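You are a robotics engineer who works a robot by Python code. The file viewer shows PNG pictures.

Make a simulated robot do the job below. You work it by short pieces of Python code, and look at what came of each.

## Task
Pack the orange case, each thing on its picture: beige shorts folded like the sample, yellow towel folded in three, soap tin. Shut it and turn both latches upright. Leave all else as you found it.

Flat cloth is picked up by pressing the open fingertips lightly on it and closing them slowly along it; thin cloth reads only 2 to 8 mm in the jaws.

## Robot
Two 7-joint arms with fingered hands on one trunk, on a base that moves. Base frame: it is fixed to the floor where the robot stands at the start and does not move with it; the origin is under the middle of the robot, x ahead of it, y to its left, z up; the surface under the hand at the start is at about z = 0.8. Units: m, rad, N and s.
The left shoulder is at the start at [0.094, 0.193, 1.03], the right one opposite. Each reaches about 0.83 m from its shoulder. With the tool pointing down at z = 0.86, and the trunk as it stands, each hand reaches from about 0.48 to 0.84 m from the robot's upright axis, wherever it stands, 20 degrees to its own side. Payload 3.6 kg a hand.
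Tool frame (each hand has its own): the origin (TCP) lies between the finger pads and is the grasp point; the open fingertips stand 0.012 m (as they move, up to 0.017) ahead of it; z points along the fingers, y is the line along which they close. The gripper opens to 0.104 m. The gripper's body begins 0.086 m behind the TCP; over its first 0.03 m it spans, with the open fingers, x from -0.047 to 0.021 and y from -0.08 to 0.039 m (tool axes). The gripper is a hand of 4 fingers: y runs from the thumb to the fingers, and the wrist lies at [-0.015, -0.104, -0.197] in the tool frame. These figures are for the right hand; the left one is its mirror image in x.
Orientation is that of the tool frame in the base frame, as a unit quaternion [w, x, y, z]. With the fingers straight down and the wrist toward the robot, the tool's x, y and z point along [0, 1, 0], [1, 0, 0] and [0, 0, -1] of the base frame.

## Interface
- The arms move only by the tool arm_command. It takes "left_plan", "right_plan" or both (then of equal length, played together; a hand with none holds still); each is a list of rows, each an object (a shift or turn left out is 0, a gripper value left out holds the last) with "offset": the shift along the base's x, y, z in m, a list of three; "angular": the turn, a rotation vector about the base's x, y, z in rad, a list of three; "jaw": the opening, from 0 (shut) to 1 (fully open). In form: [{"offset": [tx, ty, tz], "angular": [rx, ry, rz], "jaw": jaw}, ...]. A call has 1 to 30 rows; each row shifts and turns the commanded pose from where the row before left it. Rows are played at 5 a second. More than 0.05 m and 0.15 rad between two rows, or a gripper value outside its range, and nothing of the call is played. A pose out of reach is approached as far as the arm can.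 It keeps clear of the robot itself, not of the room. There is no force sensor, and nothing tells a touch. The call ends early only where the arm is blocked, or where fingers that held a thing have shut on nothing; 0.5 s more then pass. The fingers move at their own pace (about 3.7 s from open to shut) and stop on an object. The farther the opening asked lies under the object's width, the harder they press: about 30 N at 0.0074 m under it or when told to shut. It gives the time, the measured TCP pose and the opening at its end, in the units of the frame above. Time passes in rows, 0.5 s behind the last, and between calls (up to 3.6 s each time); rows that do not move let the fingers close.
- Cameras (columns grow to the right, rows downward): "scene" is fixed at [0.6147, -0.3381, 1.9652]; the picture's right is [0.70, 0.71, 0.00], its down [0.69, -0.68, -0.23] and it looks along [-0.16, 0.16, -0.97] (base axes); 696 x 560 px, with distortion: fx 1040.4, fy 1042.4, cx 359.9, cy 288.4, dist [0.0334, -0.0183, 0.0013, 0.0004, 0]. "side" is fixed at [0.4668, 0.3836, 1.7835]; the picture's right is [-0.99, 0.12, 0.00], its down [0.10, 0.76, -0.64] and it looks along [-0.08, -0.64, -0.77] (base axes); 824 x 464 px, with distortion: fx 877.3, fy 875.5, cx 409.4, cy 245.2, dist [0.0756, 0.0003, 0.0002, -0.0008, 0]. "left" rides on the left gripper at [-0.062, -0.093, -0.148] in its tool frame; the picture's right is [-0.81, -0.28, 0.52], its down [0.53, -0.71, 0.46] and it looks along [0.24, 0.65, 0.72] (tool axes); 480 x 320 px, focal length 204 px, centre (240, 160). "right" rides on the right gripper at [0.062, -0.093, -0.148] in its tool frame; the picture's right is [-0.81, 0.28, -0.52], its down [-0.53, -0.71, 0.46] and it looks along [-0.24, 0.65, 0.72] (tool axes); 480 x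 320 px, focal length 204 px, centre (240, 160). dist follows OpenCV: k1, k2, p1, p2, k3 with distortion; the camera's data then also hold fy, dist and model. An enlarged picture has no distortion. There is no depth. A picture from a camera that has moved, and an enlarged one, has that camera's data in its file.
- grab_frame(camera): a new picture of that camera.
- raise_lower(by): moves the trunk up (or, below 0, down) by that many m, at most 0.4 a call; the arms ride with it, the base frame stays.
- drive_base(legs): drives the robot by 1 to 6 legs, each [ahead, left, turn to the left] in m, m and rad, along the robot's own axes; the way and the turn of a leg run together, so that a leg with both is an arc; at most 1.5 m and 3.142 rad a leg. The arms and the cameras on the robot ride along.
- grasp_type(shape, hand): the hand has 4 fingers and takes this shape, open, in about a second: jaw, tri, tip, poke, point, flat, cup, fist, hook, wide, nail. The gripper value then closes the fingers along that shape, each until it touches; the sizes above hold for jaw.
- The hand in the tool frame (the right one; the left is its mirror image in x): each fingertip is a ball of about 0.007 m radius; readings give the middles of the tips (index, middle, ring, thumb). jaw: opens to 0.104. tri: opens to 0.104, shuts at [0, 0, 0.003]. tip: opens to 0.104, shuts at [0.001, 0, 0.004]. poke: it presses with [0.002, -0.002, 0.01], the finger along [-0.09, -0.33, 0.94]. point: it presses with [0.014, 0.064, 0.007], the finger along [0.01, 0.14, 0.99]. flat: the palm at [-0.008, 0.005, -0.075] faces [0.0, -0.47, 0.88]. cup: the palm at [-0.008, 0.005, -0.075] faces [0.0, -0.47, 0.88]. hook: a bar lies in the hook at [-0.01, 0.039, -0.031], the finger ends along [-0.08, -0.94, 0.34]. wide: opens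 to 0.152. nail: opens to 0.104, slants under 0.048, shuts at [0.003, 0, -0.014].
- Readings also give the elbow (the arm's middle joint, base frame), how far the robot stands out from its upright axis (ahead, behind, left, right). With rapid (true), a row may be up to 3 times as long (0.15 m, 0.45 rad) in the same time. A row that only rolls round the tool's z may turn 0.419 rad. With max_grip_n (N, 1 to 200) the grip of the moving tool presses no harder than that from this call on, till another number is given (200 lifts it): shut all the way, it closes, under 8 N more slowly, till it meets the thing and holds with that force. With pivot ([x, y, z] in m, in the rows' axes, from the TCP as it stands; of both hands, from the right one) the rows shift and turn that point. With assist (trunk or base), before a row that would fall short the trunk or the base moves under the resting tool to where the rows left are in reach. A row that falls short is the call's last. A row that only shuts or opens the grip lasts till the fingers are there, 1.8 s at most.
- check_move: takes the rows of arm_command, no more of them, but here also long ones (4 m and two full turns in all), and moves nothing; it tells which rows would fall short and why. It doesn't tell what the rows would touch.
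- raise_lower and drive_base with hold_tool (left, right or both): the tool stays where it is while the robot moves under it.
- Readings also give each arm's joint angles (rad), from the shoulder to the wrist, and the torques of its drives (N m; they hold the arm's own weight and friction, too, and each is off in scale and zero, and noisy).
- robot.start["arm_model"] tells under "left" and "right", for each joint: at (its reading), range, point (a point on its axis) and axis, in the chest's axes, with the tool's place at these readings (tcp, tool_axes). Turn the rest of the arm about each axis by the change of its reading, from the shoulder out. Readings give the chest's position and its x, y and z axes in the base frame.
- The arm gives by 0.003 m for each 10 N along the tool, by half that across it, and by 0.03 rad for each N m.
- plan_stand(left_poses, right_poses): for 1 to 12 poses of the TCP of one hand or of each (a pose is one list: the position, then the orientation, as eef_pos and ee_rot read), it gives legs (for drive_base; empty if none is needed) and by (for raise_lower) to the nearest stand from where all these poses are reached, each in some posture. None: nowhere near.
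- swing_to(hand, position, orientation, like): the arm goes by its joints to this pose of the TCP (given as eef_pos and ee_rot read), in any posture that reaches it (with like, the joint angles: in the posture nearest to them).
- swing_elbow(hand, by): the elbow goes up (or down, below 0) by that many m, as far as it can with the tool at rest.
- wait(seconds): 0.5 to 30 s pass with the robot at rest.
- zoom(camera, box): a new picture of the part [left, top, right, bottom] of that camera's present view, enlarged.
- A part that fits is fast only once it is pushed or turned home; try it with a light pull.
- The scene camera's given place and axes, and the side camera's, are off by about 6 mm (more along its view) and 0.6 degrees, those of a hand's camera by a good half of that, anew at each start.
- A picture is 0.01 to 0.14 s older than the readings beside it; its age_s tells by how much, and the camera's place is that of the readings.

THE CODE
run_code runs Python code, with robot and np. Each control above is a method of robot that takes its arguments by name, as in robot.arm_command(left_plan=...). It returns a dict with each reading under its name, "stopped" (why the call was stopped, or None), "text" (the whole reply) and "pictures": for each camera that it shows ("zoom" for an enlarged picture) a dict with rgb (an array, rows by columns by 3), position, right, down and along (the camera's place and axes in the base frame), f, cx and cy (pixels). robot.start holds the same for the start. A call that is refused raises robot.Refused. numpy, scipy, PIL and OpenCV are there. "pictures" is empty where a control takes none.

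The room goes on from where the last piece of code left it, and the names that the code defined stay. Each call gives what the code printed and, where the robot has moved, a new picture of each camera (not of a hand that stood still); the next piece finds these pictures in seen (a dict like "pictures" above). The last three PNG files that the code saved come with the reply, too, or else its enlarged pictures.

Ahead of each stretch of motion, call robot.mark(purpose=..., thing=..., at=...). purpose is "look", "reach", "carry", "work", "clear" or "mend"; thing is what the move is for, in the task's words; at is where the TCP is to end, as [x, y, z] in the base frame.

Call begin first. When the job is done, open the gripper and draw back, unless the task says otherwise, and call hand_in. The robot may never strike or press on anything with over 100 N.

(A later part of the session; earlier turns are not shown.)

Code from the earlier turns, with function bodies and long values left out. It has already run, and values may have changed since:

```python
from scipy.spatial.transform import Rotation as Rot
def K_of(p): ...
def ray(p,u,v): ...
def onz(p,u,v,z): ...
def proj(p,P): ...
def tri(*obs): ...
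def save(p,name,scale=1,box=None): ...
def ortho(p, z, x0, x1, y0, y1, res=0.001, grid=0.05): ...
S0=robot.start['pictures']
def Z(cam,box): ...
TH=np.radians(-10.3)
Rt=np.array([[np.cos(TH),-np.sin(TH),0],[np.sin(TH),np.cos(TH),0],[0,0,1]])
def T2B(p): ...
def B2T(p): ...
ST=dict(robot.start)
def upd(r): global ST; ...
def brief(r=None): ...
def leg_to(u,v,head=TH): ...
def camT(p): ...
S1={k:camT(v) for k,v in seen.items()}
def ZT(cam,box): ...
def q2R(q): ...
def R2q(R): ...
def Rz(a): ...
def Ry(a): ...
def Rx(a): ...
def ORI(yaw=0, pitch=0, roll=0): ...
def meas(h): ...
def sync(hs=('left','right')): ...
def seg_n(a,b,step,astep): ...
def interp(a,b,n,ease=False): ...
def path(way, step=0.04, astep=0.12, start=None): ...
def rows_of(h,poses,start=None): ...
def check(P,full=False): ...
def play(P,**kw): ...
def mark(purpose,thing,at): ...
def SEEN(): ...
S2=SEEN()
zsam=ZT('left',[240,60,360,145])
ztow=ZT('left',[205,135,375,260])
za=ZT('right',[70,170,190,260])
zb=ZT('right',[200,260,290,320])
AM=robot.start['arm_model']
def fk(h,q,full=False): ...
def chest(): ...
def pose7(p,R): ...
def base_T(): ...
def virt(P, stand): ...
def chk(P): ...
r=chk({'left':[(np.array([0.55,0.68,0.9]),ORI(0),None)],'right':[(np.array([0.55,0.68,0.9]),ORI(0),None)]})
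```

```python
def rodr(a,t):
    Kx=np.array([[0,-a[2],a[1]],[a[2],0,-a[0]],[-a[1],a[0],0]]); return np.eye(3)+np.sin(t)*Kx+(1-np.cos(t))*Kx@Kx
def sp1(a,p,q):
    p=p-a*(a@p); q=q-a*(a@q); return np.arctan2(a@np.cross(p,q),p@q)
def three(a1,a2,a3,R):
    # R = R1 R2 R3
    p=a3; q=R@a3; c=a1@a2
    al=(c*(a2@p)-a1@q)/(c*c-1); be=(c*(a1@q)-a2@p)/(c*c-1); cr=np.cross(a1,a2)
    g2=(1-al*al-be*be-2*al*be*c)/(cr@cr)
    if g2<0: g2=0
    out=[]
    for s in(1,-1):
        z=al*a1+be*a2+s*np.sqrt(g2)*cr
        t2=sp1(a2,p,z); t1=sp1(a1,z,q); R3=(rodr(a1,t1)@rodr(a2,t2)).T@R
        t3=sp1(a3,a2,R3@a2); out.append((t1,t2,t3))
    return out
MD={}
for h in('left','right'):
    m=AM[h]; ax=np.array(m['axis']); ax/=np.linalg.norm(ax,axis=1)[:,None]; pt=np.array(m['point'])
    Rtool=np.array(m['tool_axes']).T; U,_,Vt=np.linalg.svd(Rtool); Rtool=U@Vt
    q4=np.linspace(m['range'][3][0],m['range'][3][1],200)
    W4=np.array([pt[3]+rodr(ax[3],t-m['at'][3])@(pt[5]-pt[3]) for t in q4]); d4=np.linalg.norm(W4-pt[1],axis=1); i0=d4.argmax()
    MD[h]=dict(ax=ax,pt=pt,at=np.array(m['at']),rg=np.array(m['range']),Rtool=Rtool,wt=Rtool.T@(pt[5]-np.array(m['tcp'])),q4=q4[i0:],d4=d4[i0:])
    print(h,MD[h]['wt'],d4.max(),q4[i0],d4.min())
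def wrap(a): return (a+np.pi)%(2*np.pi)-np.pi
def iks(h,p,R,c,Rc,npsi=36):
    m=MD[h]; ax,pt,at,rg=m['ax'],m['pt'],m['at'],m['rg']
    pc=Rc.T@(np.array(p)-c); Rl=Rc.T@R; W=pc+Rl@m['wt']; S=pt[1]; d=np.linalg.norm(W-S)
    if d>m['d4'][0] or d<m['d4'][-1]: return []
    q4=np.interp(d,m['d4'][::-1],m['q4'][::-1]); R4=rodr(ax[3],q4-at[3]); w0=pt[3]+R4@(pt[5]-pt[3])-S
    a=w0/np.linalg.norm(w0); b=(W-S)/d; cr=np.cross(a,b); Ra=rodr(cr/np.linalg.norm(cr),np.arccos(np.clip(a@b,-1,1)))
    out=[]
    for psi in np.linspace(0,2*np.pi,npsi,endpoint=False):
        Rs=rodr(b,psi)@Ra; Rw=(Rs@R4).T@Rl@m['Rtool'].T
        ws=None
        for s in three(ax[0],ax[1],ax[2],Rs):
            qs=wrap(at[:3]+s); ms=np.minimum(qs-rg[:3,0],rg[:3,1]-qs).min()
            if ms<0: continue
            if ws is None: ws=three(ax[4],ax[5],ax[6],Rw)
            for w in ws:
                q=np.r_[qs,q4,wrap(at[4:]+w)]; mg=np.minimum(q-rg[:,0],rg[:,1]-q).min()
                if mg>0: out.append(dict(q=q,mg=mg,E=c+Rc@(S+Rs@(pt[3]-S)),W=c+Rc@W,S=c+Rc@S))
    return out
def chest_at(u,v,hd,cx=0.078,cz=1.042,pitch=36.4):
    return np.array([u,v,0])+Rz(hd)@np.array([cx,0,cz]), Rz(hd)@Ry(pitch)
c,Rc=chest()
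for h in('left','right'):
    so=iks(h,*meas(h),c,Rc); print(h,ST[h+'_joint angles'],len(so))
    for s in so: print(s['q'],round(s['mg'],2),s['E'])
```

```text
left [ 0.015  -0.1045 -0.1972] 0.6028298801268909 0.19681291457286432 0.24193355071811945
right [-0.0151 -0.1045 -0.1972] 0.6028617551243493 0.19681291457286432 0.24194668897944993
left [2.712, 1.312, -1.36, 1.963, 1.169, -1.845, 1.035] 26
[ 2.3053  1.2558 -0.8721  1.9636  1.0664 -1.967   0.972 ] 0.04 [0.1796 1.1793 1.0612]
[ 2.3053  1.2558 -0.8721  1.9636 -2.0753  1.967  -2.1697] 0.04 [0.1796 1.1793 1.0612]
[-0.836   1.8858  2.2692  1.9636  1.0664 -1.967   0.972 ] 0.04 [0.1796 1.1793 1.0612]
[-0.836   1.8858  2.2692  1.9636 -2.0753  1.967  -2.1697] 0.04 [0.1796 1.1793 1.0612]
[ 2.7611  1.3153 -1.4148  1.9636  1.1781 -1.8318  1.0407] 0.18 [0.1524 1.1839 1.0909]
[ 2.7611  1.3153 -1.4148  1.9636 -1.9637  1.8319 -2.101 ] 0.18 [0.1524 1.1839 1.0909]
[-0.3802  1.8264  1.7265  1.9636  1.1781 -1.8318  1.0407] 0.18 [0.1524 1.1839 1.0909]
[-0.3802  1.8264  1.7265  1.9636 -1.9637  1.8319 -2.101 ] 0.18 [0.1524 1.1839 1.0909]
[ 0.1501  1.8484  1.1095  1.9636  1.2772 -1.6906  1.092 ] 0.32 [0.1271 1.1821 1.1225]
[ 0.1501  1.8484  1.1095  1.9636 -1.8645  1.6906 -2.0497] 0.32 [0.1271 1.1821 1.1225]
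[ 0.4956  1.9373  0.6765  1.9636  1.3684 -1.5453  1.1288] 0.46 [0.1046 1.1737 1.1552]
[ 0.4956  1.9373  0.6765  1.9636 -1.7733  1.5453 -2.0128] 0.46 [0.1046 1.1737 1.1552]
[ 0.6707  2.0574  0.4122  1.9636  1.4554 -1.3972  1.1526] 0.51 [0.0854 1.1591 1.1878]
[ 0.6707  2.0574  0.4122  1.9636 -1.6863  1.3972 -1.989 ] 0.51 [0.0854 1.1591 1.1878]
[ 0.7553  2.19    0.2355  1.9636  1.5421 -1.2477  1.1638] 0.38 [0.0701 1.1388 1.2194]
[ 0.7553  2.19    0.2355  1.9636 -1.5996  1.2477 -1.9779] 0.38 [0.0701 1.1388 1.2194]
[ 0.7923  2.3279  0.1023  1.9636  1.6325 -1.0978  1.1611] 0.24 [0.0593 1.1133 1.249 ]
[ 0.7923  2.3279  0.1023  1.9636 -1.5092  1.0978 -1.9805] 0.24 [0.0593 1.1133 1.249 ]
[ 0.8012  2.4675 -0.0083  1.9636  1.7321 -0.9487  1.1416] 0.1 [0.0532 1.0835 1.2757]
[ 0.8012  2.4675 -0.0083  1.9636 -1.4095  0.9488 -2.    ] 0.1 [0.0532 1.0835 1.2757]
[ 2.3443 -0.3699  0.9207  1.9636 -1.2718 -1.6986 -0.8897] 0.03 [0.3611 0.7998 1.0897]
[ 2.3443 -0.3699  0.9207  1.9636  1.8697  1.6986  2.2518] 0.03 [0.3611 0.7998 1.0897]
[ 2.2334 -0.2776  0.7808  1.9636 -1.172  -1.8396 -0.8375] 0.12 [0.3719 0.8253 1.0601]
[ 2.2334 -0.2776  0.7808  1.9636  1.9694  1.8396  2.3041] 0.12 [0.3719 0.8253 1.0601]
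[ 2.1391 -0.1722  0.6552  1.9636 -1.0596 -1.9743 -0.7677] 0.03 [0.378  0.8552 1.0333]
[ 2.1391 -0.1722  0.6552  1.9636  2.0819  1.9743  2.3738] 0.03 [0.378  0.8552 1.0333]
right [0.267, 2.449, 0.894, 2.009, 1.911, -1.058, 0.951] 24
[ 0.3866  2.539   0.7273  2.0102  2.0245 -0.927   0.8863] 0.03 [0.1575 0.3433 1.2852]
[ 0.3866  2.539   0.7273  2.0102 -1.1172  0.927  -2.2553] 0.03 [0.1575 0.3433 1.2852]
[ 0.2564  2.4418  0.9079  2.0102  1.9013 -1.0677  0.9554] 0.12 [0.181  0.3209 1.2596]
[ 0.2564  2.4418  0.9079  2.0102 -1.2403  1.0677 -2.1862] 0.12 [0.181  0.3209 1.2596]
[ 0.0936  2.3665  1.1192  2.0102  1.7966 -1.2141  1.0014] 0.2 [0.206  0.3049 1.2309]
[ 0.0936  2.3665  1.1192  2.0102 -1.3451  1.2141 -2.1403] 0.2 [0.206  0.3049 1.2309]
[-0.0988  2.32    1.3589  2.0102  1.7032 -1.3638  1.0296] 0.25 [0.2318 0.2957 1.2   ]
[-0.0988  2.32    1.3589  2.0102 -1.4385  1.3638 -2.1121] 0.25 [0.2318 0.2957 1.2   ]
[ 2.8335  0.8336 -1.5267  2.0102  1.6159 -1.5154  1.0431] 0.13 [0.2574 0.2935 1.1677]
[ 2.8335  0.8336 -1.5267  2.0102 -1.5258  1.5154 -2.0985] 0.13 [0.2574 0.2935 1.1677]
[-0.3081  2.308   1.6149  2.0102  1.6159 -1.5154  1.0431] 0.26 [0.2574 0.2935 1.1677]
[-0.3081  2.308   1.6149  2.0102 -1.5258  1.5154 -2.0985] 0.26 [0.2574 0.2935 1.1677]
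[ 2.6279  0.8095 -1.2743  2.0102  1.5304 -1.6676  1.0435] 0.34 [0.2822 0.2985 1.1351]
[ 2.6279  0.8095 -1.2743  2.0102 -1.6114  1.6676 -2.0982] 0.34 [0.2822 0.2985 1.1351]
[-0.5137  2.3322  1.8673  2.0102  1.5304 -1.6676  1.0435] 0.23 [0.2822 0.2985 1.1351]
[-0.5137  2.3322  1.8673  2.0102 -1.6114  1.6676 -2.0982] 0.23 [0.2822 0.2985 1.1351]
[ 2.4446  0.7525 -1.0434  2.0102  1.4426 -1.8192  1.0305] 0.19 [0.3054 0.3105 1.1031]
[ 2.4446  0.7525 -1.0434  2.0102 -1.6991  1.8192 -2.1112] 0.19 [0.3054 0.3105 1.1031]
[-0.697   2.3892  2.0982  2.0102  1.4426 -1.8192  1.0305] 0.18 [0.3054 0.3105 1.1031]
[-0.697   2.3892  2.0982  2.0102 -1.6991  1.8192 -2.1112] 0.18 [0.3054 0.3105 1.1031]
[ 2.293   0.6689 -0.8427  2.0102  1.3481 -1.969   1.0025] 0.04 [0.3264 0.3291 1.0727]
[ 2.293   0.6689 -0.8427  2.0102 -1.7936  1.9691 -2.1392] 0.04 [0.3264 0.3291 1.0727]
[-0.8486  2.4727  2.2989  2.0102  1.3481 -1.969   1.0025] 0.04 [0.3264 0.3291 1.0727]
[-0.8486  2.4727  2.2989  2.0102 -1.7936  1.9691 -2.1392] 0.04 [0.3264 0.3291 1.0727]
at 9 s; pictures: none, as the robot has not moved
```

```python
def segd(p1,q1,p2,q2):
    d1=q1-p1;d2=q2-p2;r=p1-p2;a=d1@d1;e=d2@d2;f=d2@r
    if a<1e-9 and e<1e-9: return np.linalg.norm(r)
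    if a<1e-9: s=0;t=np.clip(f/e,0,1)
    else:
        cc=d1@r
        if e<1e-9: t=0;s=np.clip(-cc/a,0,1)
        else:
            b=d1@d2;den=a*e-b*b;s=np.clip((b*f-cc*e)/den,0,1) if den>1e-12 else 0
            t=(b*s+f)/e
            if t<0:t=0;s=np.clip(-cc/a,0,1)
            elif t>1:t=1;s=np.clip((b-cc)/a,0,1)
    return np.linalg.norm(p1+d1*s-p2-d2*t)
def caps(h,s,p,R):
    p=np.array(p); cam=p+R@np.array([0.062*(1 if h=='right' else -1),-0.093,-0.148])
    return [(s['S'],s['E'],0.055),(s['E'],s['W'],0.06),(s['W'],p+R@np.array([0,0,-0.06]),0.045),(cam,cam,0.03)]
def best(h,p,R,c,Rc,branch='n',npsi=24):
    so=[s for s in iks(h,p,R,c,Rc,npsi) if s['q'][5]<0.3 and (branch is None or (s['q'][1]<1.57)==(branch=='n'))]
    return sorted(so,key=lambda s:-s['mg'])
def pair(stand,L,Rr,br=('n','n'),**kw):
    c,Rc=chest_at(*stand,**kw); a=best('left',*L,c,Rc,br[0])[:4]; b=best('right',*Rr,c,Rc,br[1])[:4]
    bs=(-1,0,0,0,None,None)
    for s in a:
        for t in b:
            cl=min(segd(x[0],x[1],y[0],y[1])-x[2]-y[2] for x in caps('left',s,*L) for y in caps('right',t,*Rr))
            sc=min(s['mg'],t['mg'],cl*5)
            if sc>bs[0]: bs=(round(sc,2),round(s['mg'],2),round(t['mg'],2),round(cl,3),s['q'],t['q'])
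    return bs
import time,itertools
t0=time.time()
res=[]
for hd in(20,40,55):
  for u in(0.10,0.16):
    for v in(0.5,0.6,0.7):
      for yl in(-60,0,60):
        for yr in(30,60):
            b=pair((u,v,hd),([0.48,0.96,0.812],ORI(yl)),([0.88,0.85,0.812],ORI(yr)))
            res.append((b[0],hd,u,v,yl,yr,b[1:4]))
for x in sorted(res,key=lambda x:-x[0])[:30]: print(x)
print(time.time()-t0)
```

```text
(np.float64(0.79), 40, 0.1, 0.6, -60, 30, (np.float64(0.79), np.float64(0.82), np.float64(0.244)))
(np.float64(0.77), 55, 0.16, 0.5, 0, 30, (np.float64(0.77), np.float64(0.81), np.float64(0.244)))
(np.float64(0.77), 55, 0.16, 0.5, 0, 60, (np.float64(0.77), np.float64(0.95), np.float64(0.275)))
(np.float64(0.74), 55, 0.16, 0.6, -60, 30, (np.float64(0.74), np.float64(0.76), np.float64(0.244)))
(np.float64(0.74), 55, 0.16, 0.6, -60, 60, (np.float64(0.74), np.float64(0.89), np.float64(0.275)))
(np.float64(0.73), 55, 0.1, 0.6, 0, 30, (np.float64(0.73), np.float64(0.84), np.float64(0.244)))
(np.float64(0.73), 55, 0.1, 0.6, 0, 60, (np.float64(0.73), np.float64(0.75), np.float64(0.255)))
(np.float64(0.72), 40, 0.1, 0.7, -60, 30, (np.float64(0.72), np.float64(0.77), np.float64(0.244)))
(np.float64(0.72), 40, 0.1, 0.7, -60, 60, (np.float64(0.72), np.float64(0.79), np.float64(0.272)))
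(np.float64(0.71), 40, 0.16, 0.5, -60, 30, (np.float64(0.71), np.float64(0.74), np.float64(0.244)))
(np.float64(0.71), 55, 0.16, 0.7, -60, 30, (np.float64(0.71), np.float64(0.82), np.float64(0.244)))
(np.float64(0.71), 55, 0.16, 0.7, -60, 60, (np.float64(0.71), np.float64(1.0), np.float64(0.25)))
(np.float64(0.7), 40, 0.16, 0.6, -60, 30, (np.float64(0.7), np.float64(0.73), np.float64(0.244)))
(np.float64(0.7), 40, 0.16, 0.6, -60, 60, (np.float64(0.7), np.float64(0.73), np.float64(0.275)))
(np.float64(0.7), 55, 0.1, 0.5, 0, 30, (np.float64(0.74), np.float64(0.7), np.float64(0.244)))
(np.float64(0.66), 55, 0.16, 0.5, -60, 30, (np.float64(0.66), np.float64(0.7), np.float64(0.244)))
(np.float64(0.66), 55, 0.16, 0.5, -60, 60, (np.float64(0.66), np.float64(0.71), np.float64(0.275)))
(np.float64(0.6), 55, 0.1, 0.5, 60, 30, (np.float64(0.6), np.float64(0.7), np.float64(0.18)))
(np.float64(0.59), 55, 0.1, 0.6, -60, 30, (np.float64(0.59), np.float64(0.94), np.float64(0.244)))
(np.float64(0.59), 55, 0.1, 0.6, -60, 60, (np.float64(0.59), np.float64(0.91), np.float64(0.275)))
(np.float64(0.58), 55, 0.1, 0.7, 0, 30, (np.float64(0.58), np.float64(0.67), np.float64(0.164)))
(np.float64(0.58), 55, 0.1, 0.7, 0, 60, (np.float64(0.58), np.float64(0.68), np.float64(0.163)))
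(np.float64(0.58), 55, 0.16, 0.5, 60, 30, (np.float64(0.58), np.float64(0.81), np.float64(0.221)))
(np.float64(0.58), 55, 0.16, 0.5, 60, 60, (np.float64(0.58), np.float64(0.95), np.float64(0.237)))
(np.float64(0.54), 40, 0.16, 0.5, -60, 60, (np.float64(0.71), np.float64(0.54), np.float64(0.275)))
(np.float64(0.53), 40, 0.16, 0.5, 0, 30, (np.float64(0.53), np.float64(0.69), np.float64(0.244)))
(np.float64(0.53), 40, 0.16, 0.5, 0, 60, (np.float64(0.53), np.float64(0.54), np.float64(0.275)))
(np.float64(0.53), 55, 0.1, 0.7, -60, 30, (np.float64(0.53), np.float64(0.96), np.float64(0.244)))
(np.float64(0.53), 55, 0.1, 0.7, -60, 60, (np.float64(0.53), np.float64(0.97), np.float64(0.261)))
(np.float64(0.5), 55, 0.1, 0.5, -60, 30, (np.float64(0.5), np.float64(0.7), np.float64(0.244)))
2.1836090087890625
at 9 s; pictures: none, as the robot has not moved
```

```python
t0=time.time()
res=[]
for hd in(20,35,50):
  for u in(0.06,0.11,0.16):
    for v in(0.2,0.3,0.4,0.5,0.6):
      st=max([(pair((u,v,hd),([0.48,0.96,0.812],ORI(yl)),([0.88,0.85,0.812],ORI(yr)))[0],yl,yr) for yl in(-60,-30,0,30) for yr in(30,60)])
      en=max([(pair((u,v,hd),([0.48,0.40,0.825],ORI(yl,pl)),([0.88,0.51,0.825],ORI(yr,pr)))[0],yl,pl,yr,pr) for yl,pl in((-60,0),(-60,25),(-30,0),(-30,30),(0,0),(0,30)) for yr,pr in((30,0),(60,0),(60,30))])
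      res.append((hd,u,v,st,en))
for x in res: print(x[:3],[float(a) for a in x[3]],[float(a) for a in x[4]])
print(time.time()-t0)
```

```text
(20, 0.06, 0.2) [-1.0, 30.0, 60.0] [-1.0, 0.0, 30.0, 60.0, 30.0]
(20, 0.06, 0.3) [-1.0, 30.0, 60.0] [-1.0, 0.0, 30.0, 60.0, 30.0]
(20, 0.06, 0.4) [-1.0, 30.0, 60.0] [0.35, -60.0, 25.0, 60.0, 30.0]
(20, 0.06, 0.5) [-1.0, 30.0, 60.0] [0.39, -60.0, 25.0, 30.0, 0.0]
(20, 0.06, 0.6) [-1.0, 30.0, 60.0] [0.25, -60.0, 25.0, 30.0, 0.0]
(20, 0.11, 0.2) [-1.0, 30.0, 60.0] [-1.0, 0.0, 30.0, 60.0, 30.0]
(20, 0.11, 0.3) [-1.0, 30.0, 60.0] [0.25, -60.0, 0.0, 60.0, 30.0]
(20, 0.11, 0.4) [-1.0, 30.0, 60.0] [0.33, -60.0, 0.0, 60.0, 30.0]
(20, 0.11, 0.5) [-1.0, 30.0, 60.0] [0.29, -60.0, 25.0, 60.0, 30.0]
(20, 0.11, 0.6) [-1.0, 30.0, 60.0] [0.25, -60.0, 25.0, 30.0, 0.0]
(20, 0.16, 0.2) [-1.0, 30.0, 60.0] [0.12, -60.0, 25.0, 60.0, 30.0]
(20, 0.16, 0.3) [-1.0, 30.0, 60.0] [0.06, -60.0, 0.0, 60.0, 30.0]
(20, 0.16, 0.4) [-1.0, 30.0, 60.0] [0.15, -60.0, 0.0, 60.0, 30.0]
(20, 0.16, 0.5) [-1.0, 30.0, 60.0] [0.23, -60.0, 0.0, 60.0, 30.0]
(20, 0.16, 0.6) [0.44, -60.0, 30.0] [0.2, -60.0, 25.0, 60.0, 0.0]
(35, 0.06, 0.2) [-1.0, 30.0, 60.0] [-1.0, 0.0, 30.0, 60.0, 30.0]
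(35, 0.06, 0.3) [-1.0, 30.0, 60.0] [0.6, -60.0, 0.0, 60.0, 30.0]
(35, 0.06, 0.4) [-1.0, 30.0, 60.0] [0.5, -60.0, 25.0, 60.0, 30.0]
(35, 0.06, 0.5) [-1.0, 30.0, 60.0] [0.3, -60.0, 25.0, 30.0, 0.0]
(35, 0.06, 0.6) [-1.0, 30.0, 60.0] [-1.0, 0.0, 30.0, 60.0, 30.0]
(35, 0.11, 0.2) [-1.0, 30.0, 60.0] [0.52, -60.0, 0.0, 60.0, 30.0]
(35, 0.11, 0.3) [-1.0, 30.0, 60.0] [0.47, -60.0, 0.0, 60.0, 30.0]
(35, 0.11, 0.4) [-1.0, 30.0, 60.0] [0.42, -60.0, 0.0, 60.0, 30.0]
(35, 0.11, 0.5) [-1.0, 30.0, 60.0] [0.35, -60.0, 25.0, 60.0, 0.0]
(35, 0.11, 0.6) [0.74, -60.0, 30.0] [0.04, -60.0, 25.0, 60.0, 30.0]
(35, 0.16, 0.2) [-1.0, 30.0, 60.0] [0.32, -60.0, 0.0, 60.0, 30.0]
(35, 0.16, 0.3) [-1.0, 30.0, 60.0] [0.27, -60.0, 0.0, 60.0, 30.0]
(35, 0.16, 0.4) [-1.0, 30.0, 60.0] [0.35, -60.0, 0.0, 60.0, 30.0]
(35, 0.16, 0.5) [0.49, -30.0, 30.0] [0.31, -60.0, 25.0, 60.0, 30.0]
(35, 0.16, 0.6) [0.63, -60.0, 60.0] [-0.02, -60.0, 25.0, 60.0, 30.0]
(50, 0.06, 0.2) [-1.0, 30.0, 60.0] [0.65, -60.0, 25.0, 60.0, 30.0]
(50, 0.06, 0.3) [-1.0, 30.0, 60.0] [0.5, -60.0, 25.0, 60.0, 30.0]
(50, 0.06, 0.4) [-1.0, 30.0, 60.0] [0.28, -30.0, 30.0, 60.0, 30.0]
(50, 0.06, 0.5) [-1.0, 30.0, 60.0] [0.02, -60.0, 25.0, 60.0, 30.0]
(50, 0.06, 0.6) [0.71, 0.0, 30.0] [-1.0, 0.0, 30.0, 60.0, 30.0]
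(50, 0.11, 0.2) [-1.0, 30.0, 60.0] [0.72, -60.0, 25.0, 60.0, 30.0]
(50, 0.11, 0.3) [-1.0, 30.0, 60.0] [0.6, -60.0, 25.0, 60.0, 30.0]
(50, 0.11, 0.4) [-1.0, 30.0, 60.0] [0.38, -60.0, 25.0, 60.0, 30.0]
(50, 0.11, 0.5) [0.64, 30.0, 30.0] [0.1, -60.0, 25.0, 60.0, 30.0]
(50, 0.11, 0.6) [0.81, -30.0, 60.0] [-1.0, 0.0, 30.0, 60.0, 30.0]
(50, 0.16, 0.2) [-1.0, 30.0, 60.0] [0.55, -60.0, 0.0, 60.0, 30.0]
(50, 0.16, 0.3) [-1.0, 30.0, 60.0] [0.49, -60.0, 0.0, 60.0, 30.0]
(50, 0.16, 0.4) [-1.0, 30.0, 60.0] [0.37, -60.0, 25.0, 60.0, 30.0]
(50, 0.16, 0.5) [0.84, -30.0, 60.0] [0.12, -60.0, 25.0, 60.0, 30.0]
(50, 0.16, 0.6) [0.75, -60.0, 60.0] [0.02, 0.0, 30.0, 60.0, 0.0]
18.913379669189453
at 9 s; pictures: none, as the robot has not moved
```

```python
print('toes',onz(S0['scene'],266,243,0.02),onz(S0['scene'],336,176,0.02),'heels',onz(S0['scene'],197,178,0.02))
print('table leg',onz(S1['right'],256,310,0.0), onz(camT(S0['right']),142,291,0.0))
def fold1(s,yl=(-50,-65),pl=20,yr=(35,60),pr=20):
    th=np.pi*s
    L=(np.array([0.497,0.681+0.252*np.cos(th),0.815+0.01*s+0.17*np.sin(th)]),ORI(yl[0]+(yl[1]-yl[0])*s,pl*s))
    Rr=(np.array([0.855,0.681+0.141*np.cos(th),0.815+0.01*s+0.11*np.sin(th)]),ORI(yr[0]+(yr[1]-yr[0])*s,pr*s))
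    return L,Rr
for st in[(0.15,0.5,38),(0.13,0.5,38),(0.13,0.52,35),(0.15,0.47,40),(0.12,0.5,40),(0.14,0.5,33)]:
    print(st,[tuple(float(a) for a in pair(st,*fold1(s))[1:4]) for s in(0,0.25,0.5,0.75,1)])
b=pair((0.14,0.5,37),*fold1(0)); print(b)
b=pair((0.14,0.5,37),*fold1(1)); print(b)
# joint-space swing of the right arm to the hover pose
c,Rc=chest_at(0.14,0.5,37)
for s in best('right',[0.872,0.84,0.88],ORI(40),c,Rc)[:5]:
    q0=np.array(ST['right_joint angles']); ps=np.array([c+Rc@fk('right',q0+(s['q']-q0)*t)[0] for t in np.linspace(0,1,11)])
    dev=max(segd(ps[0],ps[-1],p,p) for p in ps); print(s['q'],round(s['mg'],2),'dev',round(dev,3),'minz',ps[:,2].min())
print(ps)
```

```text
toes [ 0.0976 -0.0839  0.02  ] [0.0951 0.1083 0.02  ] heels [-0.0939 -0.0894  0.02  ]
table leg [ 0.3941 -0.4819  0.    ] [ 0.3893 -0.4809  0.    ]
(0.15, 0.5, 38) [(0.85, 0.85, 0.21), (0.64, 0.68, 0.191), (0.5, 0.83, 0.17), (0.4, 0.8, 0.075), (0.37, 0.84, 0.076)]
(0.13, 0.5, 38) [(0.84, 0.82, 0.21), (0.64, 0.69, 0.191), (0.57, 0.68, 0.17), (0.42, 0.9, 0.083), (0.35, 0.94, 0.074)]
(0.13, 0.52, 35) [(0.85, 0.8, 0.21), (0.67, 0.84, 0.191), (0.51, 0.87, 0.17), (0.41, 0.92, 0.078), (0.34, 0.97, 0.07)]
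(0.15, 0.47, 40) [(0.8, 0.82, 0.21), (0.63, 0.68, 0.191), (0.56, 0.65, 0.17), (0.41, 0.8, 0.086), (0.43, 0.83, 0.094)]
(0.12, 0.5, 40) [(0.83, 0.8, 0.21), (0.65, 0.71, 0.191), (0.64, 0.68, 0.17), (0.42, 0.58, 0.085), (0.3, 0.98, 0.07)]
(0.14, 0.5, 33) [(0.86, 0.67, 0.21), (0.65, 0.8, 0.191), (0.46, 0.59, 0.17), (0.37, 0.77, 0.08), (0.43, 0.94, 0.094)]
(np.float64(0.81), np.float64(0.85), np.float64(0.81), np.float64(0.21), array([ 2.1133,  0.8472, -1.4923,  1.5828,  1.9971, -1.1396, -0.892 ]), array([ 2.125 ,  0.4129, -1.4515,  0.8963,  1.1089, -1.0384,  0.6054]))
(np.float64(0.38), np.float64(0.38), np.float64(0.9), np.float64(0.082), array([ 1.9284, -0.0219, -1.5684,  2.0254,  1.0108, -0.7434,  0.3725]), array([ 1.2807,  1.3743, -0.6678,  1.6125,  1.7665, -0.6123, -0.4248]))
[ 2.3445  0.2512 -1.7991  0.5476  1.6367 -0.9593  0.2825] 0.51 dev 0.379 minz 0.7689333091389181
[ 2.2747  0.2575 -1.5286  0.5476  1.3881 -1.0325  0.2774] 0.51 dev 0.397 minz 0.7843976595509504
[ 2.2057  0.2456 -1.2585  0.5476  1.1488 -1.1025  0.2525] 0.51 dev 0.415 minz 0.7970996772341908
[ 2.1428  0.2163 -0.9912  0.5476  0.915  -1.1654  0.211 ] 0.51 dev 0.434 minz 0.8070249625144357
[ 2.0904  0.172  -0.7282  0.5476  0.684  -1.218   0.156 ] 0.51 dev 0.462 minz 0.814153956169371
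[[0.5984 0.6983 1.0603]
 [0.7107 0.6236 1.1373]
 [0.8002 0.5165 1.168 ]
 [0.8679 0.4162 1.1408]
 [0.9183 0.3584 1.0665]
 [0.9535 0.3623 0.9718]
 [0.9717 0.4257 0.8863]
 [0.9699 0.5294 0.8313]
 [0.9486 0.6466 0.8142]
 [0.9133 0.7544 0.8323]
 [0.872  0.84   0.88  ]]
at 9 s; pictures: none, as the robot has not moved
```

```python
STAND1=(0.135,0.495,37)
c,Rc=chest_at(*STAND1)
q0=np.array(ST['right_joint angles']); goal=np.array([0.872,0.84,0.88])
res=[]
rng=np.random.default_rng(0)
for i in range(500):
    p=np.array([rng.uniform(0.6,0.9),rng.uniform(0.3,0.8),rng.uniform(0.95,1.08)]); R=ORI(rng.uniform(20,60),rng.uniform(0,25))
    for s in best('right',p,R,c,Rc,npsi=16)[:4]:
        if s['q'][1]>1.35 or s['mg']<0.3: continue
        ps=np.array([c+Rc@fk('right',q0+(s['q']-q0)*t)[0] for t in np.linspace(0,1,9)])
        dev=max(segd(ps[0],ps[-1],x,x) for x in ps); L=np.linalg.norm(np.diff(ps,axis=0),axis=1).sum()+np.linalg.norm(p-goal)
        if dev<0.17 and ps[:,2].min()>p[2]-0.035: res.append((L,dev,p,R,s['q']))
res.sort(key=lambda x:x[0])
for x in res[:8]: print(round(x[0],3),round(x[1],3),x[2],x[4])
print(len(res))
```

```text
0.667 0.13 [0.7362 0.6166 0.9509] [ 1.3642  1.2844 -0.4     2.2035  1.0397 -1.0583  0.5934]
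0.687 0.135 [0.7362 0.6166 0.9509] [ 1.1947  0.9543 -0.0431  2.2035  0.9584 -1.3629  0.3855]
0.697 0.07 [0.7142 0.5149 1.0136] [ 1.0991  1.1218  0.3807  2.1166  1.4584 -1.546   0.1254]
0.704 0.056 [0.7597 0.4783 0.9713] [ 0.4739  1.3086  0.7156  2.0262  1.5133 -1.2183  0.048 ]
0.714 0.088 [0.8006 0.5147 0.9678] [ 1.0007  1.3267  0.1233  1.9525  1.3184 -1.1617  0.218 ]
0.72 0.111 [0.7408 0.5774 1.0004] [ 1.4373  1.065  -0.0945  2.0885  1.184  -1.5352  0.3582]
0.727 0.082 [0.7356 0.4973 0.9802] [ 1.011   1.07    0.4192  2.1352  1.2906 -1.5984  0.1824]
0.731 0.09 [0.7187 0.549  1.0146] [ 1.4879  1.1241 -0.0616  2.0823  1.3372 -1.6424  0.3315]
195
at 9 s; pictures: none, as the robot has not moved
```

```python
lg=leg_to(STAND1[0],STAND1[1],TH+np.radians(STAND1[2])); print(lg)
mark('reach','beige shorts',[0.60,0.70,1.06])
r=upd(robot.drive_base(legs=[lg])); sync(); brief(); print(base_T(), chest())
```

```text
[0.09044892812798665, -0.24404824536764913, 0.642002910282486]
stopped None t 12.3 base [0.2245, 0.4613, 0.471] trunk [-0.257, 0.279]
left T [0.2804 1.1129 1.0798] q [0.022, 0.243, 0.966, 0.085] w 0.1036 j [2.714, 1.309, -1.36, 1.963, 1.168, -1.848, 1.037]
right T [0.5933 0.6971 1.0607] q [0.0, 0.45, 0.893, 0.001] w 0.1036 j [0.272, 2.447, 0.888, 2.011, 1.913, -1.054, 0.949]
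(np.float64(0.13840072918290805), np.float64(0.4940072652923632), np.float64(37.28631215066177)) (array([0.1978, 0.5443, 1.0417]), array([[ 0.6405, -0.6063,  0.4714],
       [ 0.488 ,  0.7952,  0.3598],
       [-0.593 , -0.0004,  0.8052]]))
at 12 s; pictures: scene, right, left, side
```

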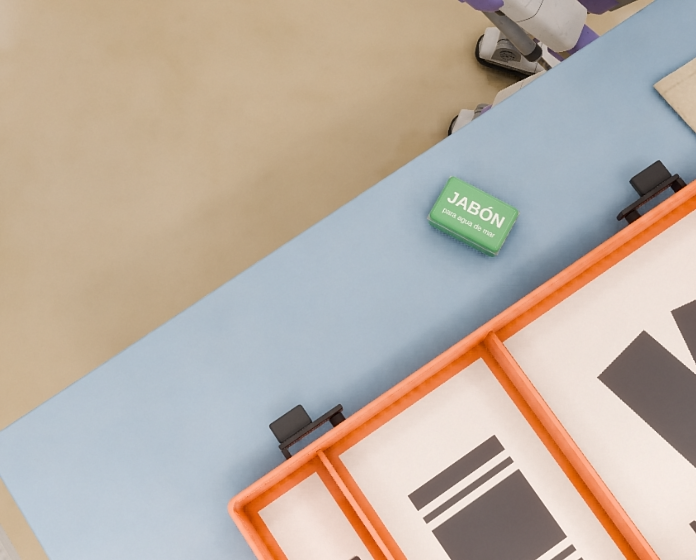

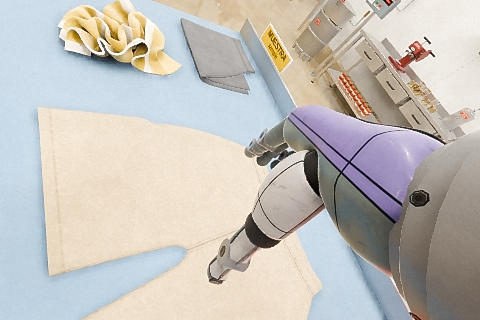

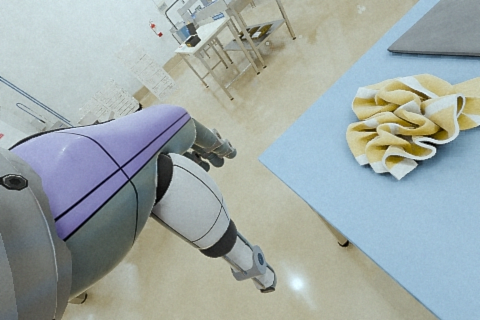

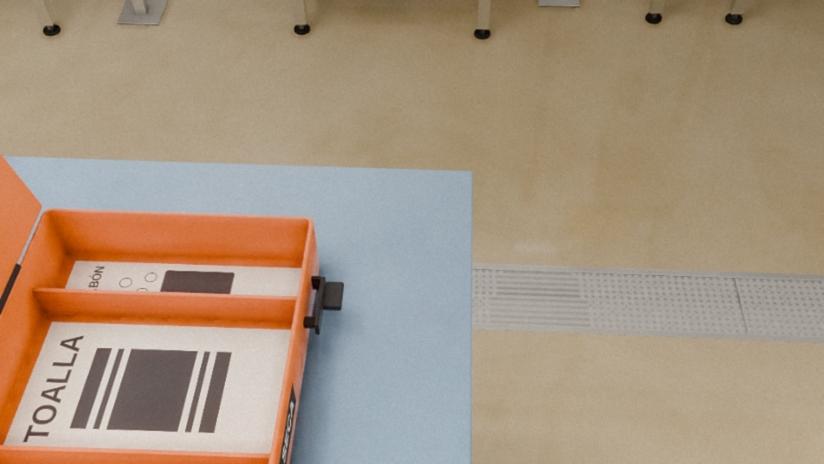

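```python
S3=SEEN()
zsam3=ZT('right',[165,10,285,100]); save(zsam3,'a.png',2.5)
ztow3r=ZT('right',[50,0,185,90]); save(ztow3r,'b.png',2.5)
ztow3l=ZT('left',[330,65,480,185]); save(ztow3l,'c.png',2.5)
```

```text
at 12 s; pictures: a.png, b.png, c.png
```

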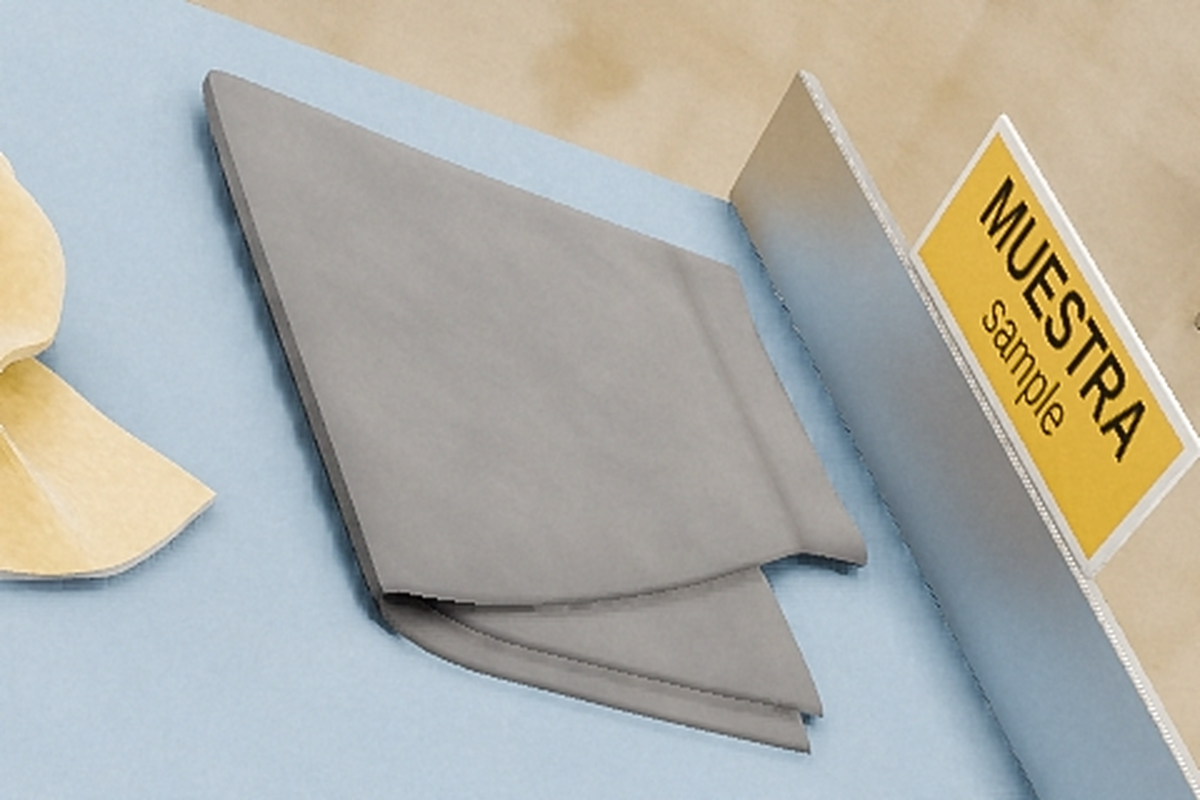

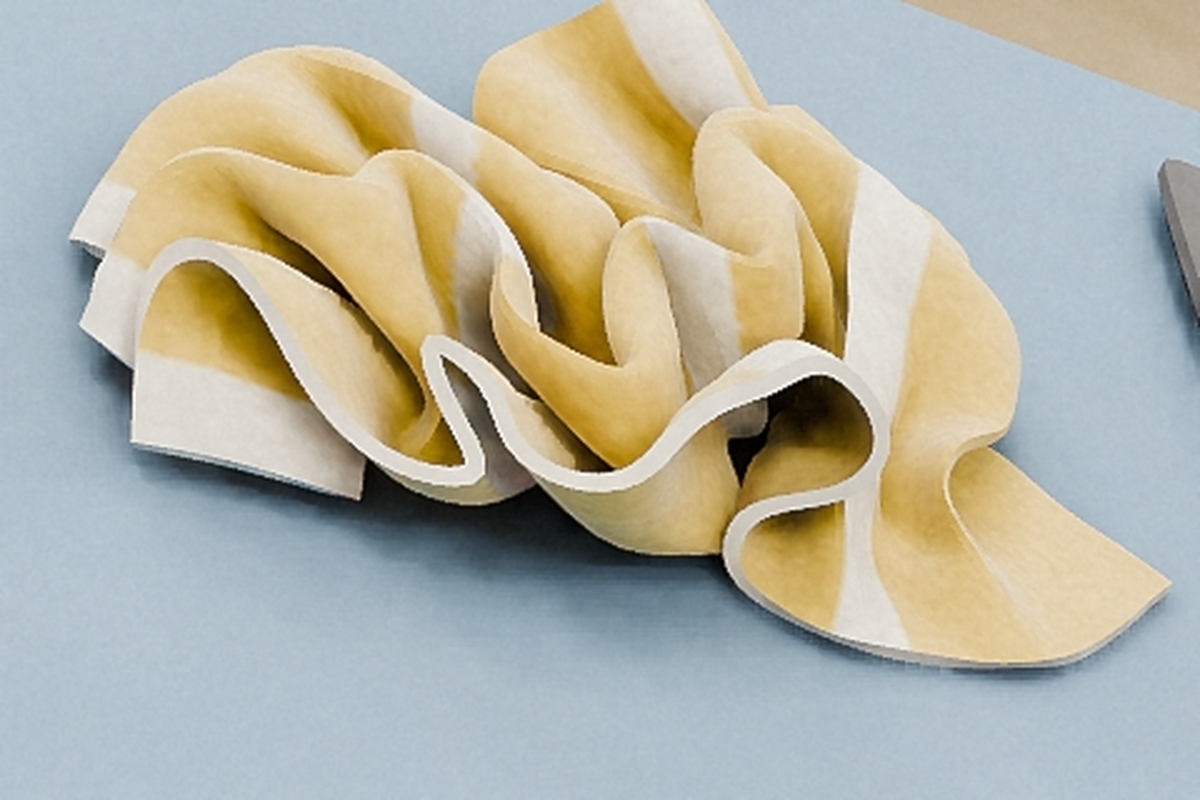

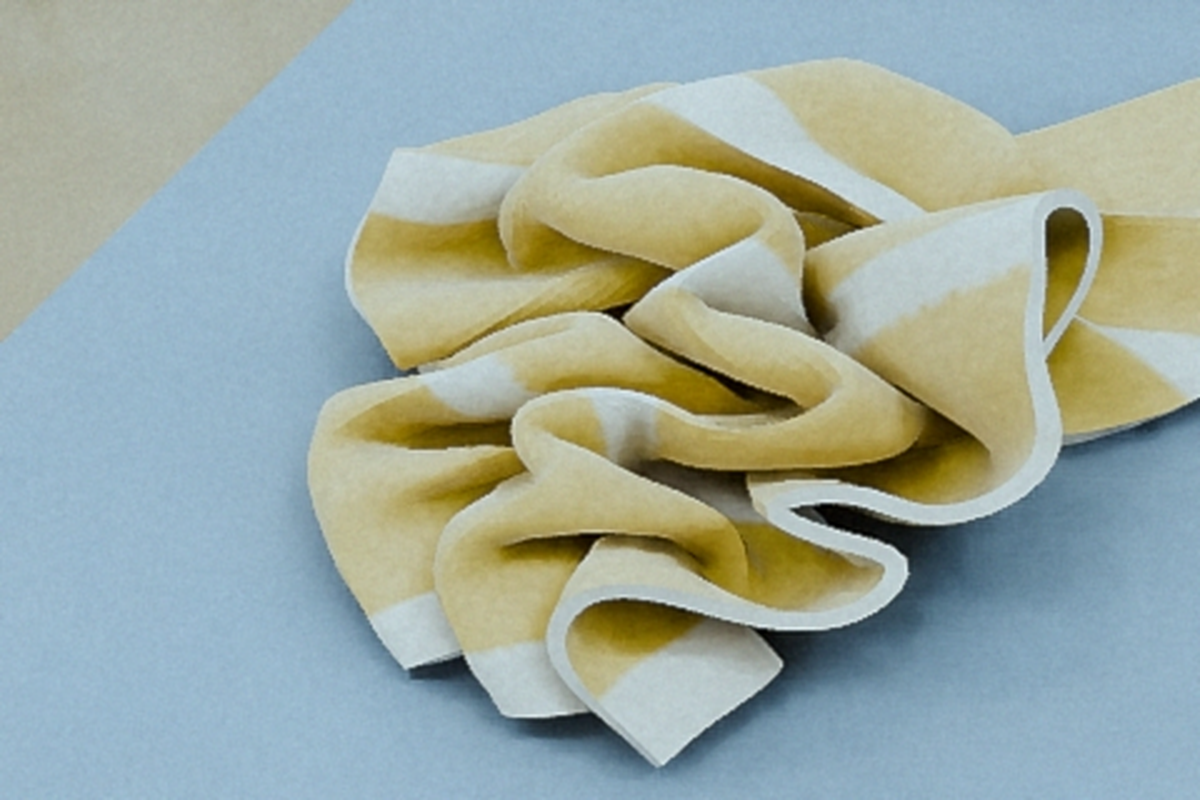

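```python
k=2.5
for nm,a,b in[('fold L top',(122,724),(214,71)),('fold R top',(906,622),(385,591)),('waist L',(319,259),(736,268)),('waist R',(766,123),(866,555)),('leg up',(1046,166),(822,714)),('leg low',(1111,182),(809,752)),('table back corner',(208,272),(730,202))]:
    print(nm,*tri((zsam,a[0]/k,a[1]/k),(zsam3,b[0]/k,b[1]/k)))
print('towel near corner',*tri((ztow,715/k,762/k),(ztow3r,132/k,441/k),(ztow3l,659/k,765/k)))
print('towel far corner',*tri((ztow,759/k,58/k),(ztow3r,1170/k,583/k)))
print('L inner',*tri((S3['right'],49,275),(za,300/2.5,362/2.5),(S1['left'],286,272)))
print('L outer',onz(S3['right'],38,108,0.806))
save(ortho(S3['right'],0.803,0.35,1.05,0.5,1.3,0.0008),'a.png')
```

```text
fold L top [0.82   1.4065 0.8108] [0.0005, 0.0005]
fold R top [0.8019 1.129  0.8123] [0.0012, 0.0012]
waist L [1.0855 1.3988 0.8086] [0.0006, 0.0006]
waist R [1.064  1.2014 0.8143] [0.0005, 0.0005]
leg up [0.9949 1.1062 0.8085] [0.0004, 0.0004]
leg low [0.9815 1.088  0.8051] [0.0003, 0.0003]
table back corner [1.1261 1.4778 0.7972] [0.0013, 0.0013]
towel near corner [0.4838 1.1411 0.8109] [0.0033, 0.0032, 0.0014]
towel far corner [0.7548 1.1703 0.8047] [0.001, 0.001]
L inner [0.4365 0.7111 0.8001] [0.0014, 0.0034, 0.0043]
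L outer [0.439  0.9896 0.806 ]
at 12 s; pictures: a.png
```

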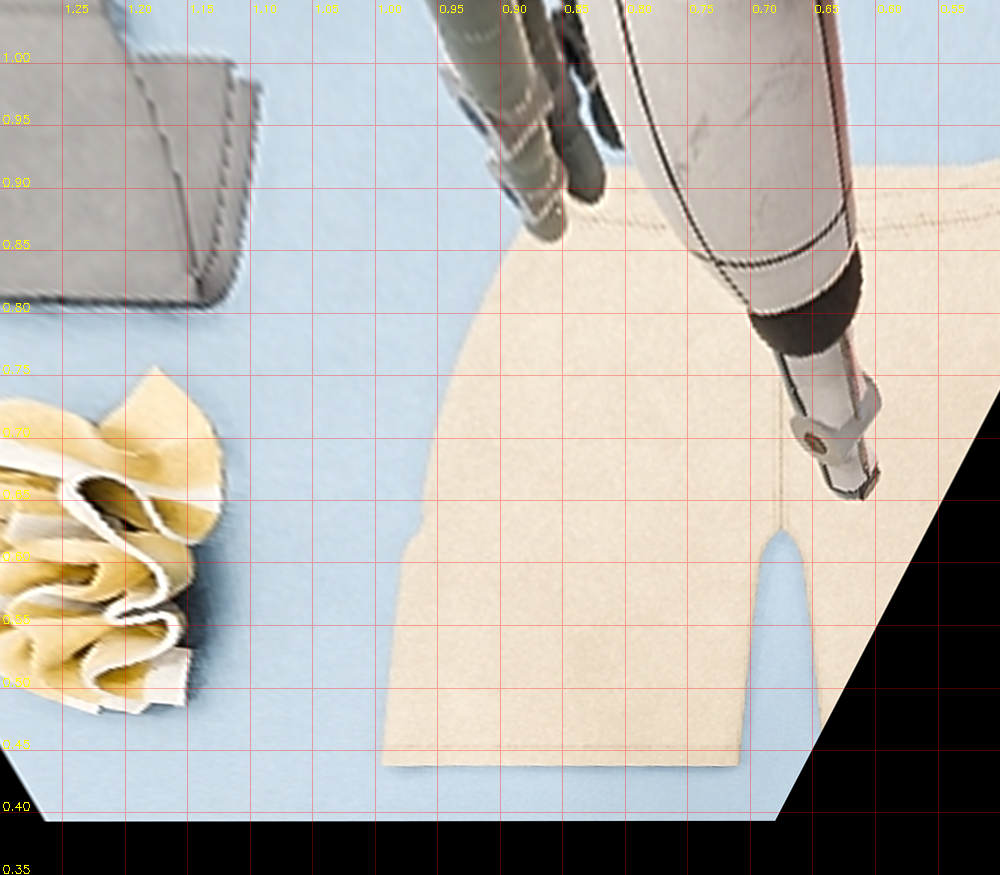

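```python
c,Rc=chest(); q0=np.array(ST['right_joint angles'])
res=[]
for u in(0.74,0.77,0.80):
  for v in(0.62,0.66,0.70):
    for pit in(0,15):
      p=np.array([u,v,0.96]); R=ORI(40,pit)
      for s in best('right',p,R,c,Rc,npsi=36)[:12]:
        if s['q'][1]>1.35 or s['mg']<0.3: continue
        ps=np.array([c+Rc@fk('right',q0+(s['q']-q0)*t)[0] for t in np.linspace(0,1,13)])
        dev=max(segd(ps[0],ps[-1],x,x) for x in ps); L=np.linalg.norm(np.diff(ps,axis=0),axis=1).sum()+np.linalg.norm(p-goal)
        if dev<0.175 and ps[:,2].min()>p[2]-0.04: res.append((L,dev,p,R,s['q'],pit,ps[:,2].min()))
res.sort(key=lambda x:x[0])
for x in res[:5]: print(round(x[0],3),round(x[1],3),x[2],x[4],x[5],x[6])
x=res[0]
mark('reach','beige shorts',[0.87,0.84,0.82])
try:
    r=upd(robot.swing_to(hand='right',position=[float(a) for a in T2B(x[2])],orientation=R2q(Rt@x[3]),like=[float(a) for a in x[4]])); sync(); brief()
except robot.Refused as e: print('refused',e)
```

```text
0.737 0.154 [0.74 0.62 0.96] [ 1.5763  1.0723 -0.4502  2.1465  0.965  -1.5123  0.6818] 15 0.9577872945840602
0.741 0.158 [0.74 0.62 0.96] [ 1.7694  1.1961 -0.7185  2.1465  1.0279 -1.3793  0.7684] 15 0.9590050802367853
0.748 0.157 [0.74 0.62 0.96] [ 1.4788  0.9339 -0.2749  2.1465  0.8908 -1.639   0.587 ] 15 0.9557222212312657
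0.751 0.164 [0.77 0.62 0.96] [ 1.5884  1.0509 -0.4537  2.0345  0.9612 -1.4684  0.5933] 15 0.9585085450704792
0.753 0.166 [0.77 0.62 0.96] [ 1.7661  1.1707 -0.7134  2.0345  1.0306 -1.3397  0.6778] 15 0.9594530198912874
stopped None t 15.3 base [0.2247, 0.4611, 0.471] trunk [-0.257, 0.279]
left T [0.2809 1.1125 1.0801] q [0.022, 0.243, 0.966, 0.085] w 0.1036 j [2.707, 1.309, -1.351, 1.965, 1.166, -1.85, 1.035]
right T [0.7401 0.6202 0.9604] q [0.067, 0.497, 0.858, 0.112] w 0.1036 j [1.703, 1.159, -0.63, 2.147, 1.011, -1.422, 0.742]
at 15 s; pictures: scene, right, side
```

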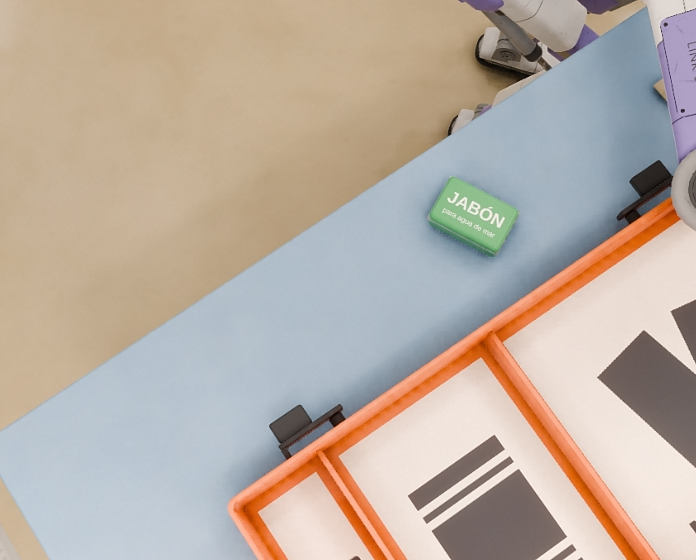

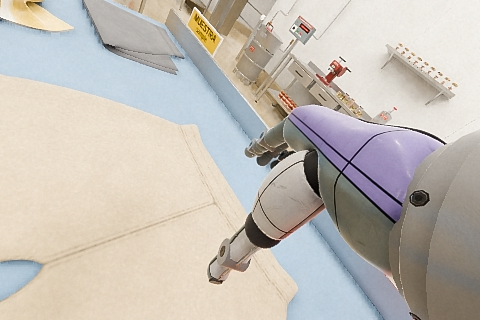

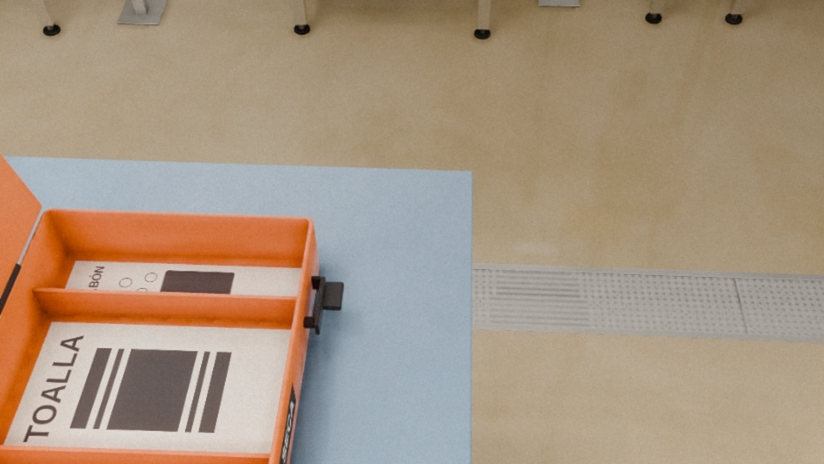

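```python
print(onz(SEEN()['right'],198,124,0.808),onz(SEEN()['right'],180,125,0.808))
GL=np.array([0.480,0.957]); GR=np.array([0.866,0.838]); YL=-60; YR=42
def foldpath(n=16,pl=0,pr=25,yl2=-65,yr2=70,AL=(0.492,0.935),AR=(0.848,0.822),z0=0.813):
    L=[];Rr=[]
    for i in range(1,n+1):
        s=i/n; th=np.pi*s
        L.append((np.array([AL[0],0.683+(AL[1]-0.683)*np.cos(th),z0+0.012*s+0.175*np.sin(th)]),ORI(YL+(yl2-YL)*s,pl*s),None))
        Rr.append((np.array([AR[0],0.683+(AR[1]-0.683)*np.cos(th),z0+0.012*s+0.105*np.sin(th)]),ORI(YR+(yr2-YR)*s,pr*s),None))
    return {'left':L,'right':Rr}
pre={'left':[(np.r_[GL,0.86],ORI(YL),0.5),(np.r_[GL,0.812],ORI(YL),0.5)],'right':[(np.r_[GR,0.86],ORI(YR),0.5),(np.r_[GR,0.812],ORI(YR),0.5)]}
for pl in(0,10):
    F=foldpath(pl=pl); chk({h:pre[h]+F[h] for h in pre})
```

```text
[0.9359 0.8776 0.808 ] [0.8805 0.8711 0.808 ]
left hand would fall short: row 17, 18 (row 17: the arm would meet the other arm; short by 0.018 m and 0.0 rad; another posture of the arm reaches the last pose; with assist the robot looks for a place from which the rows are in reach)
every row is in reach
at 15 s; pictures: scene, side
```

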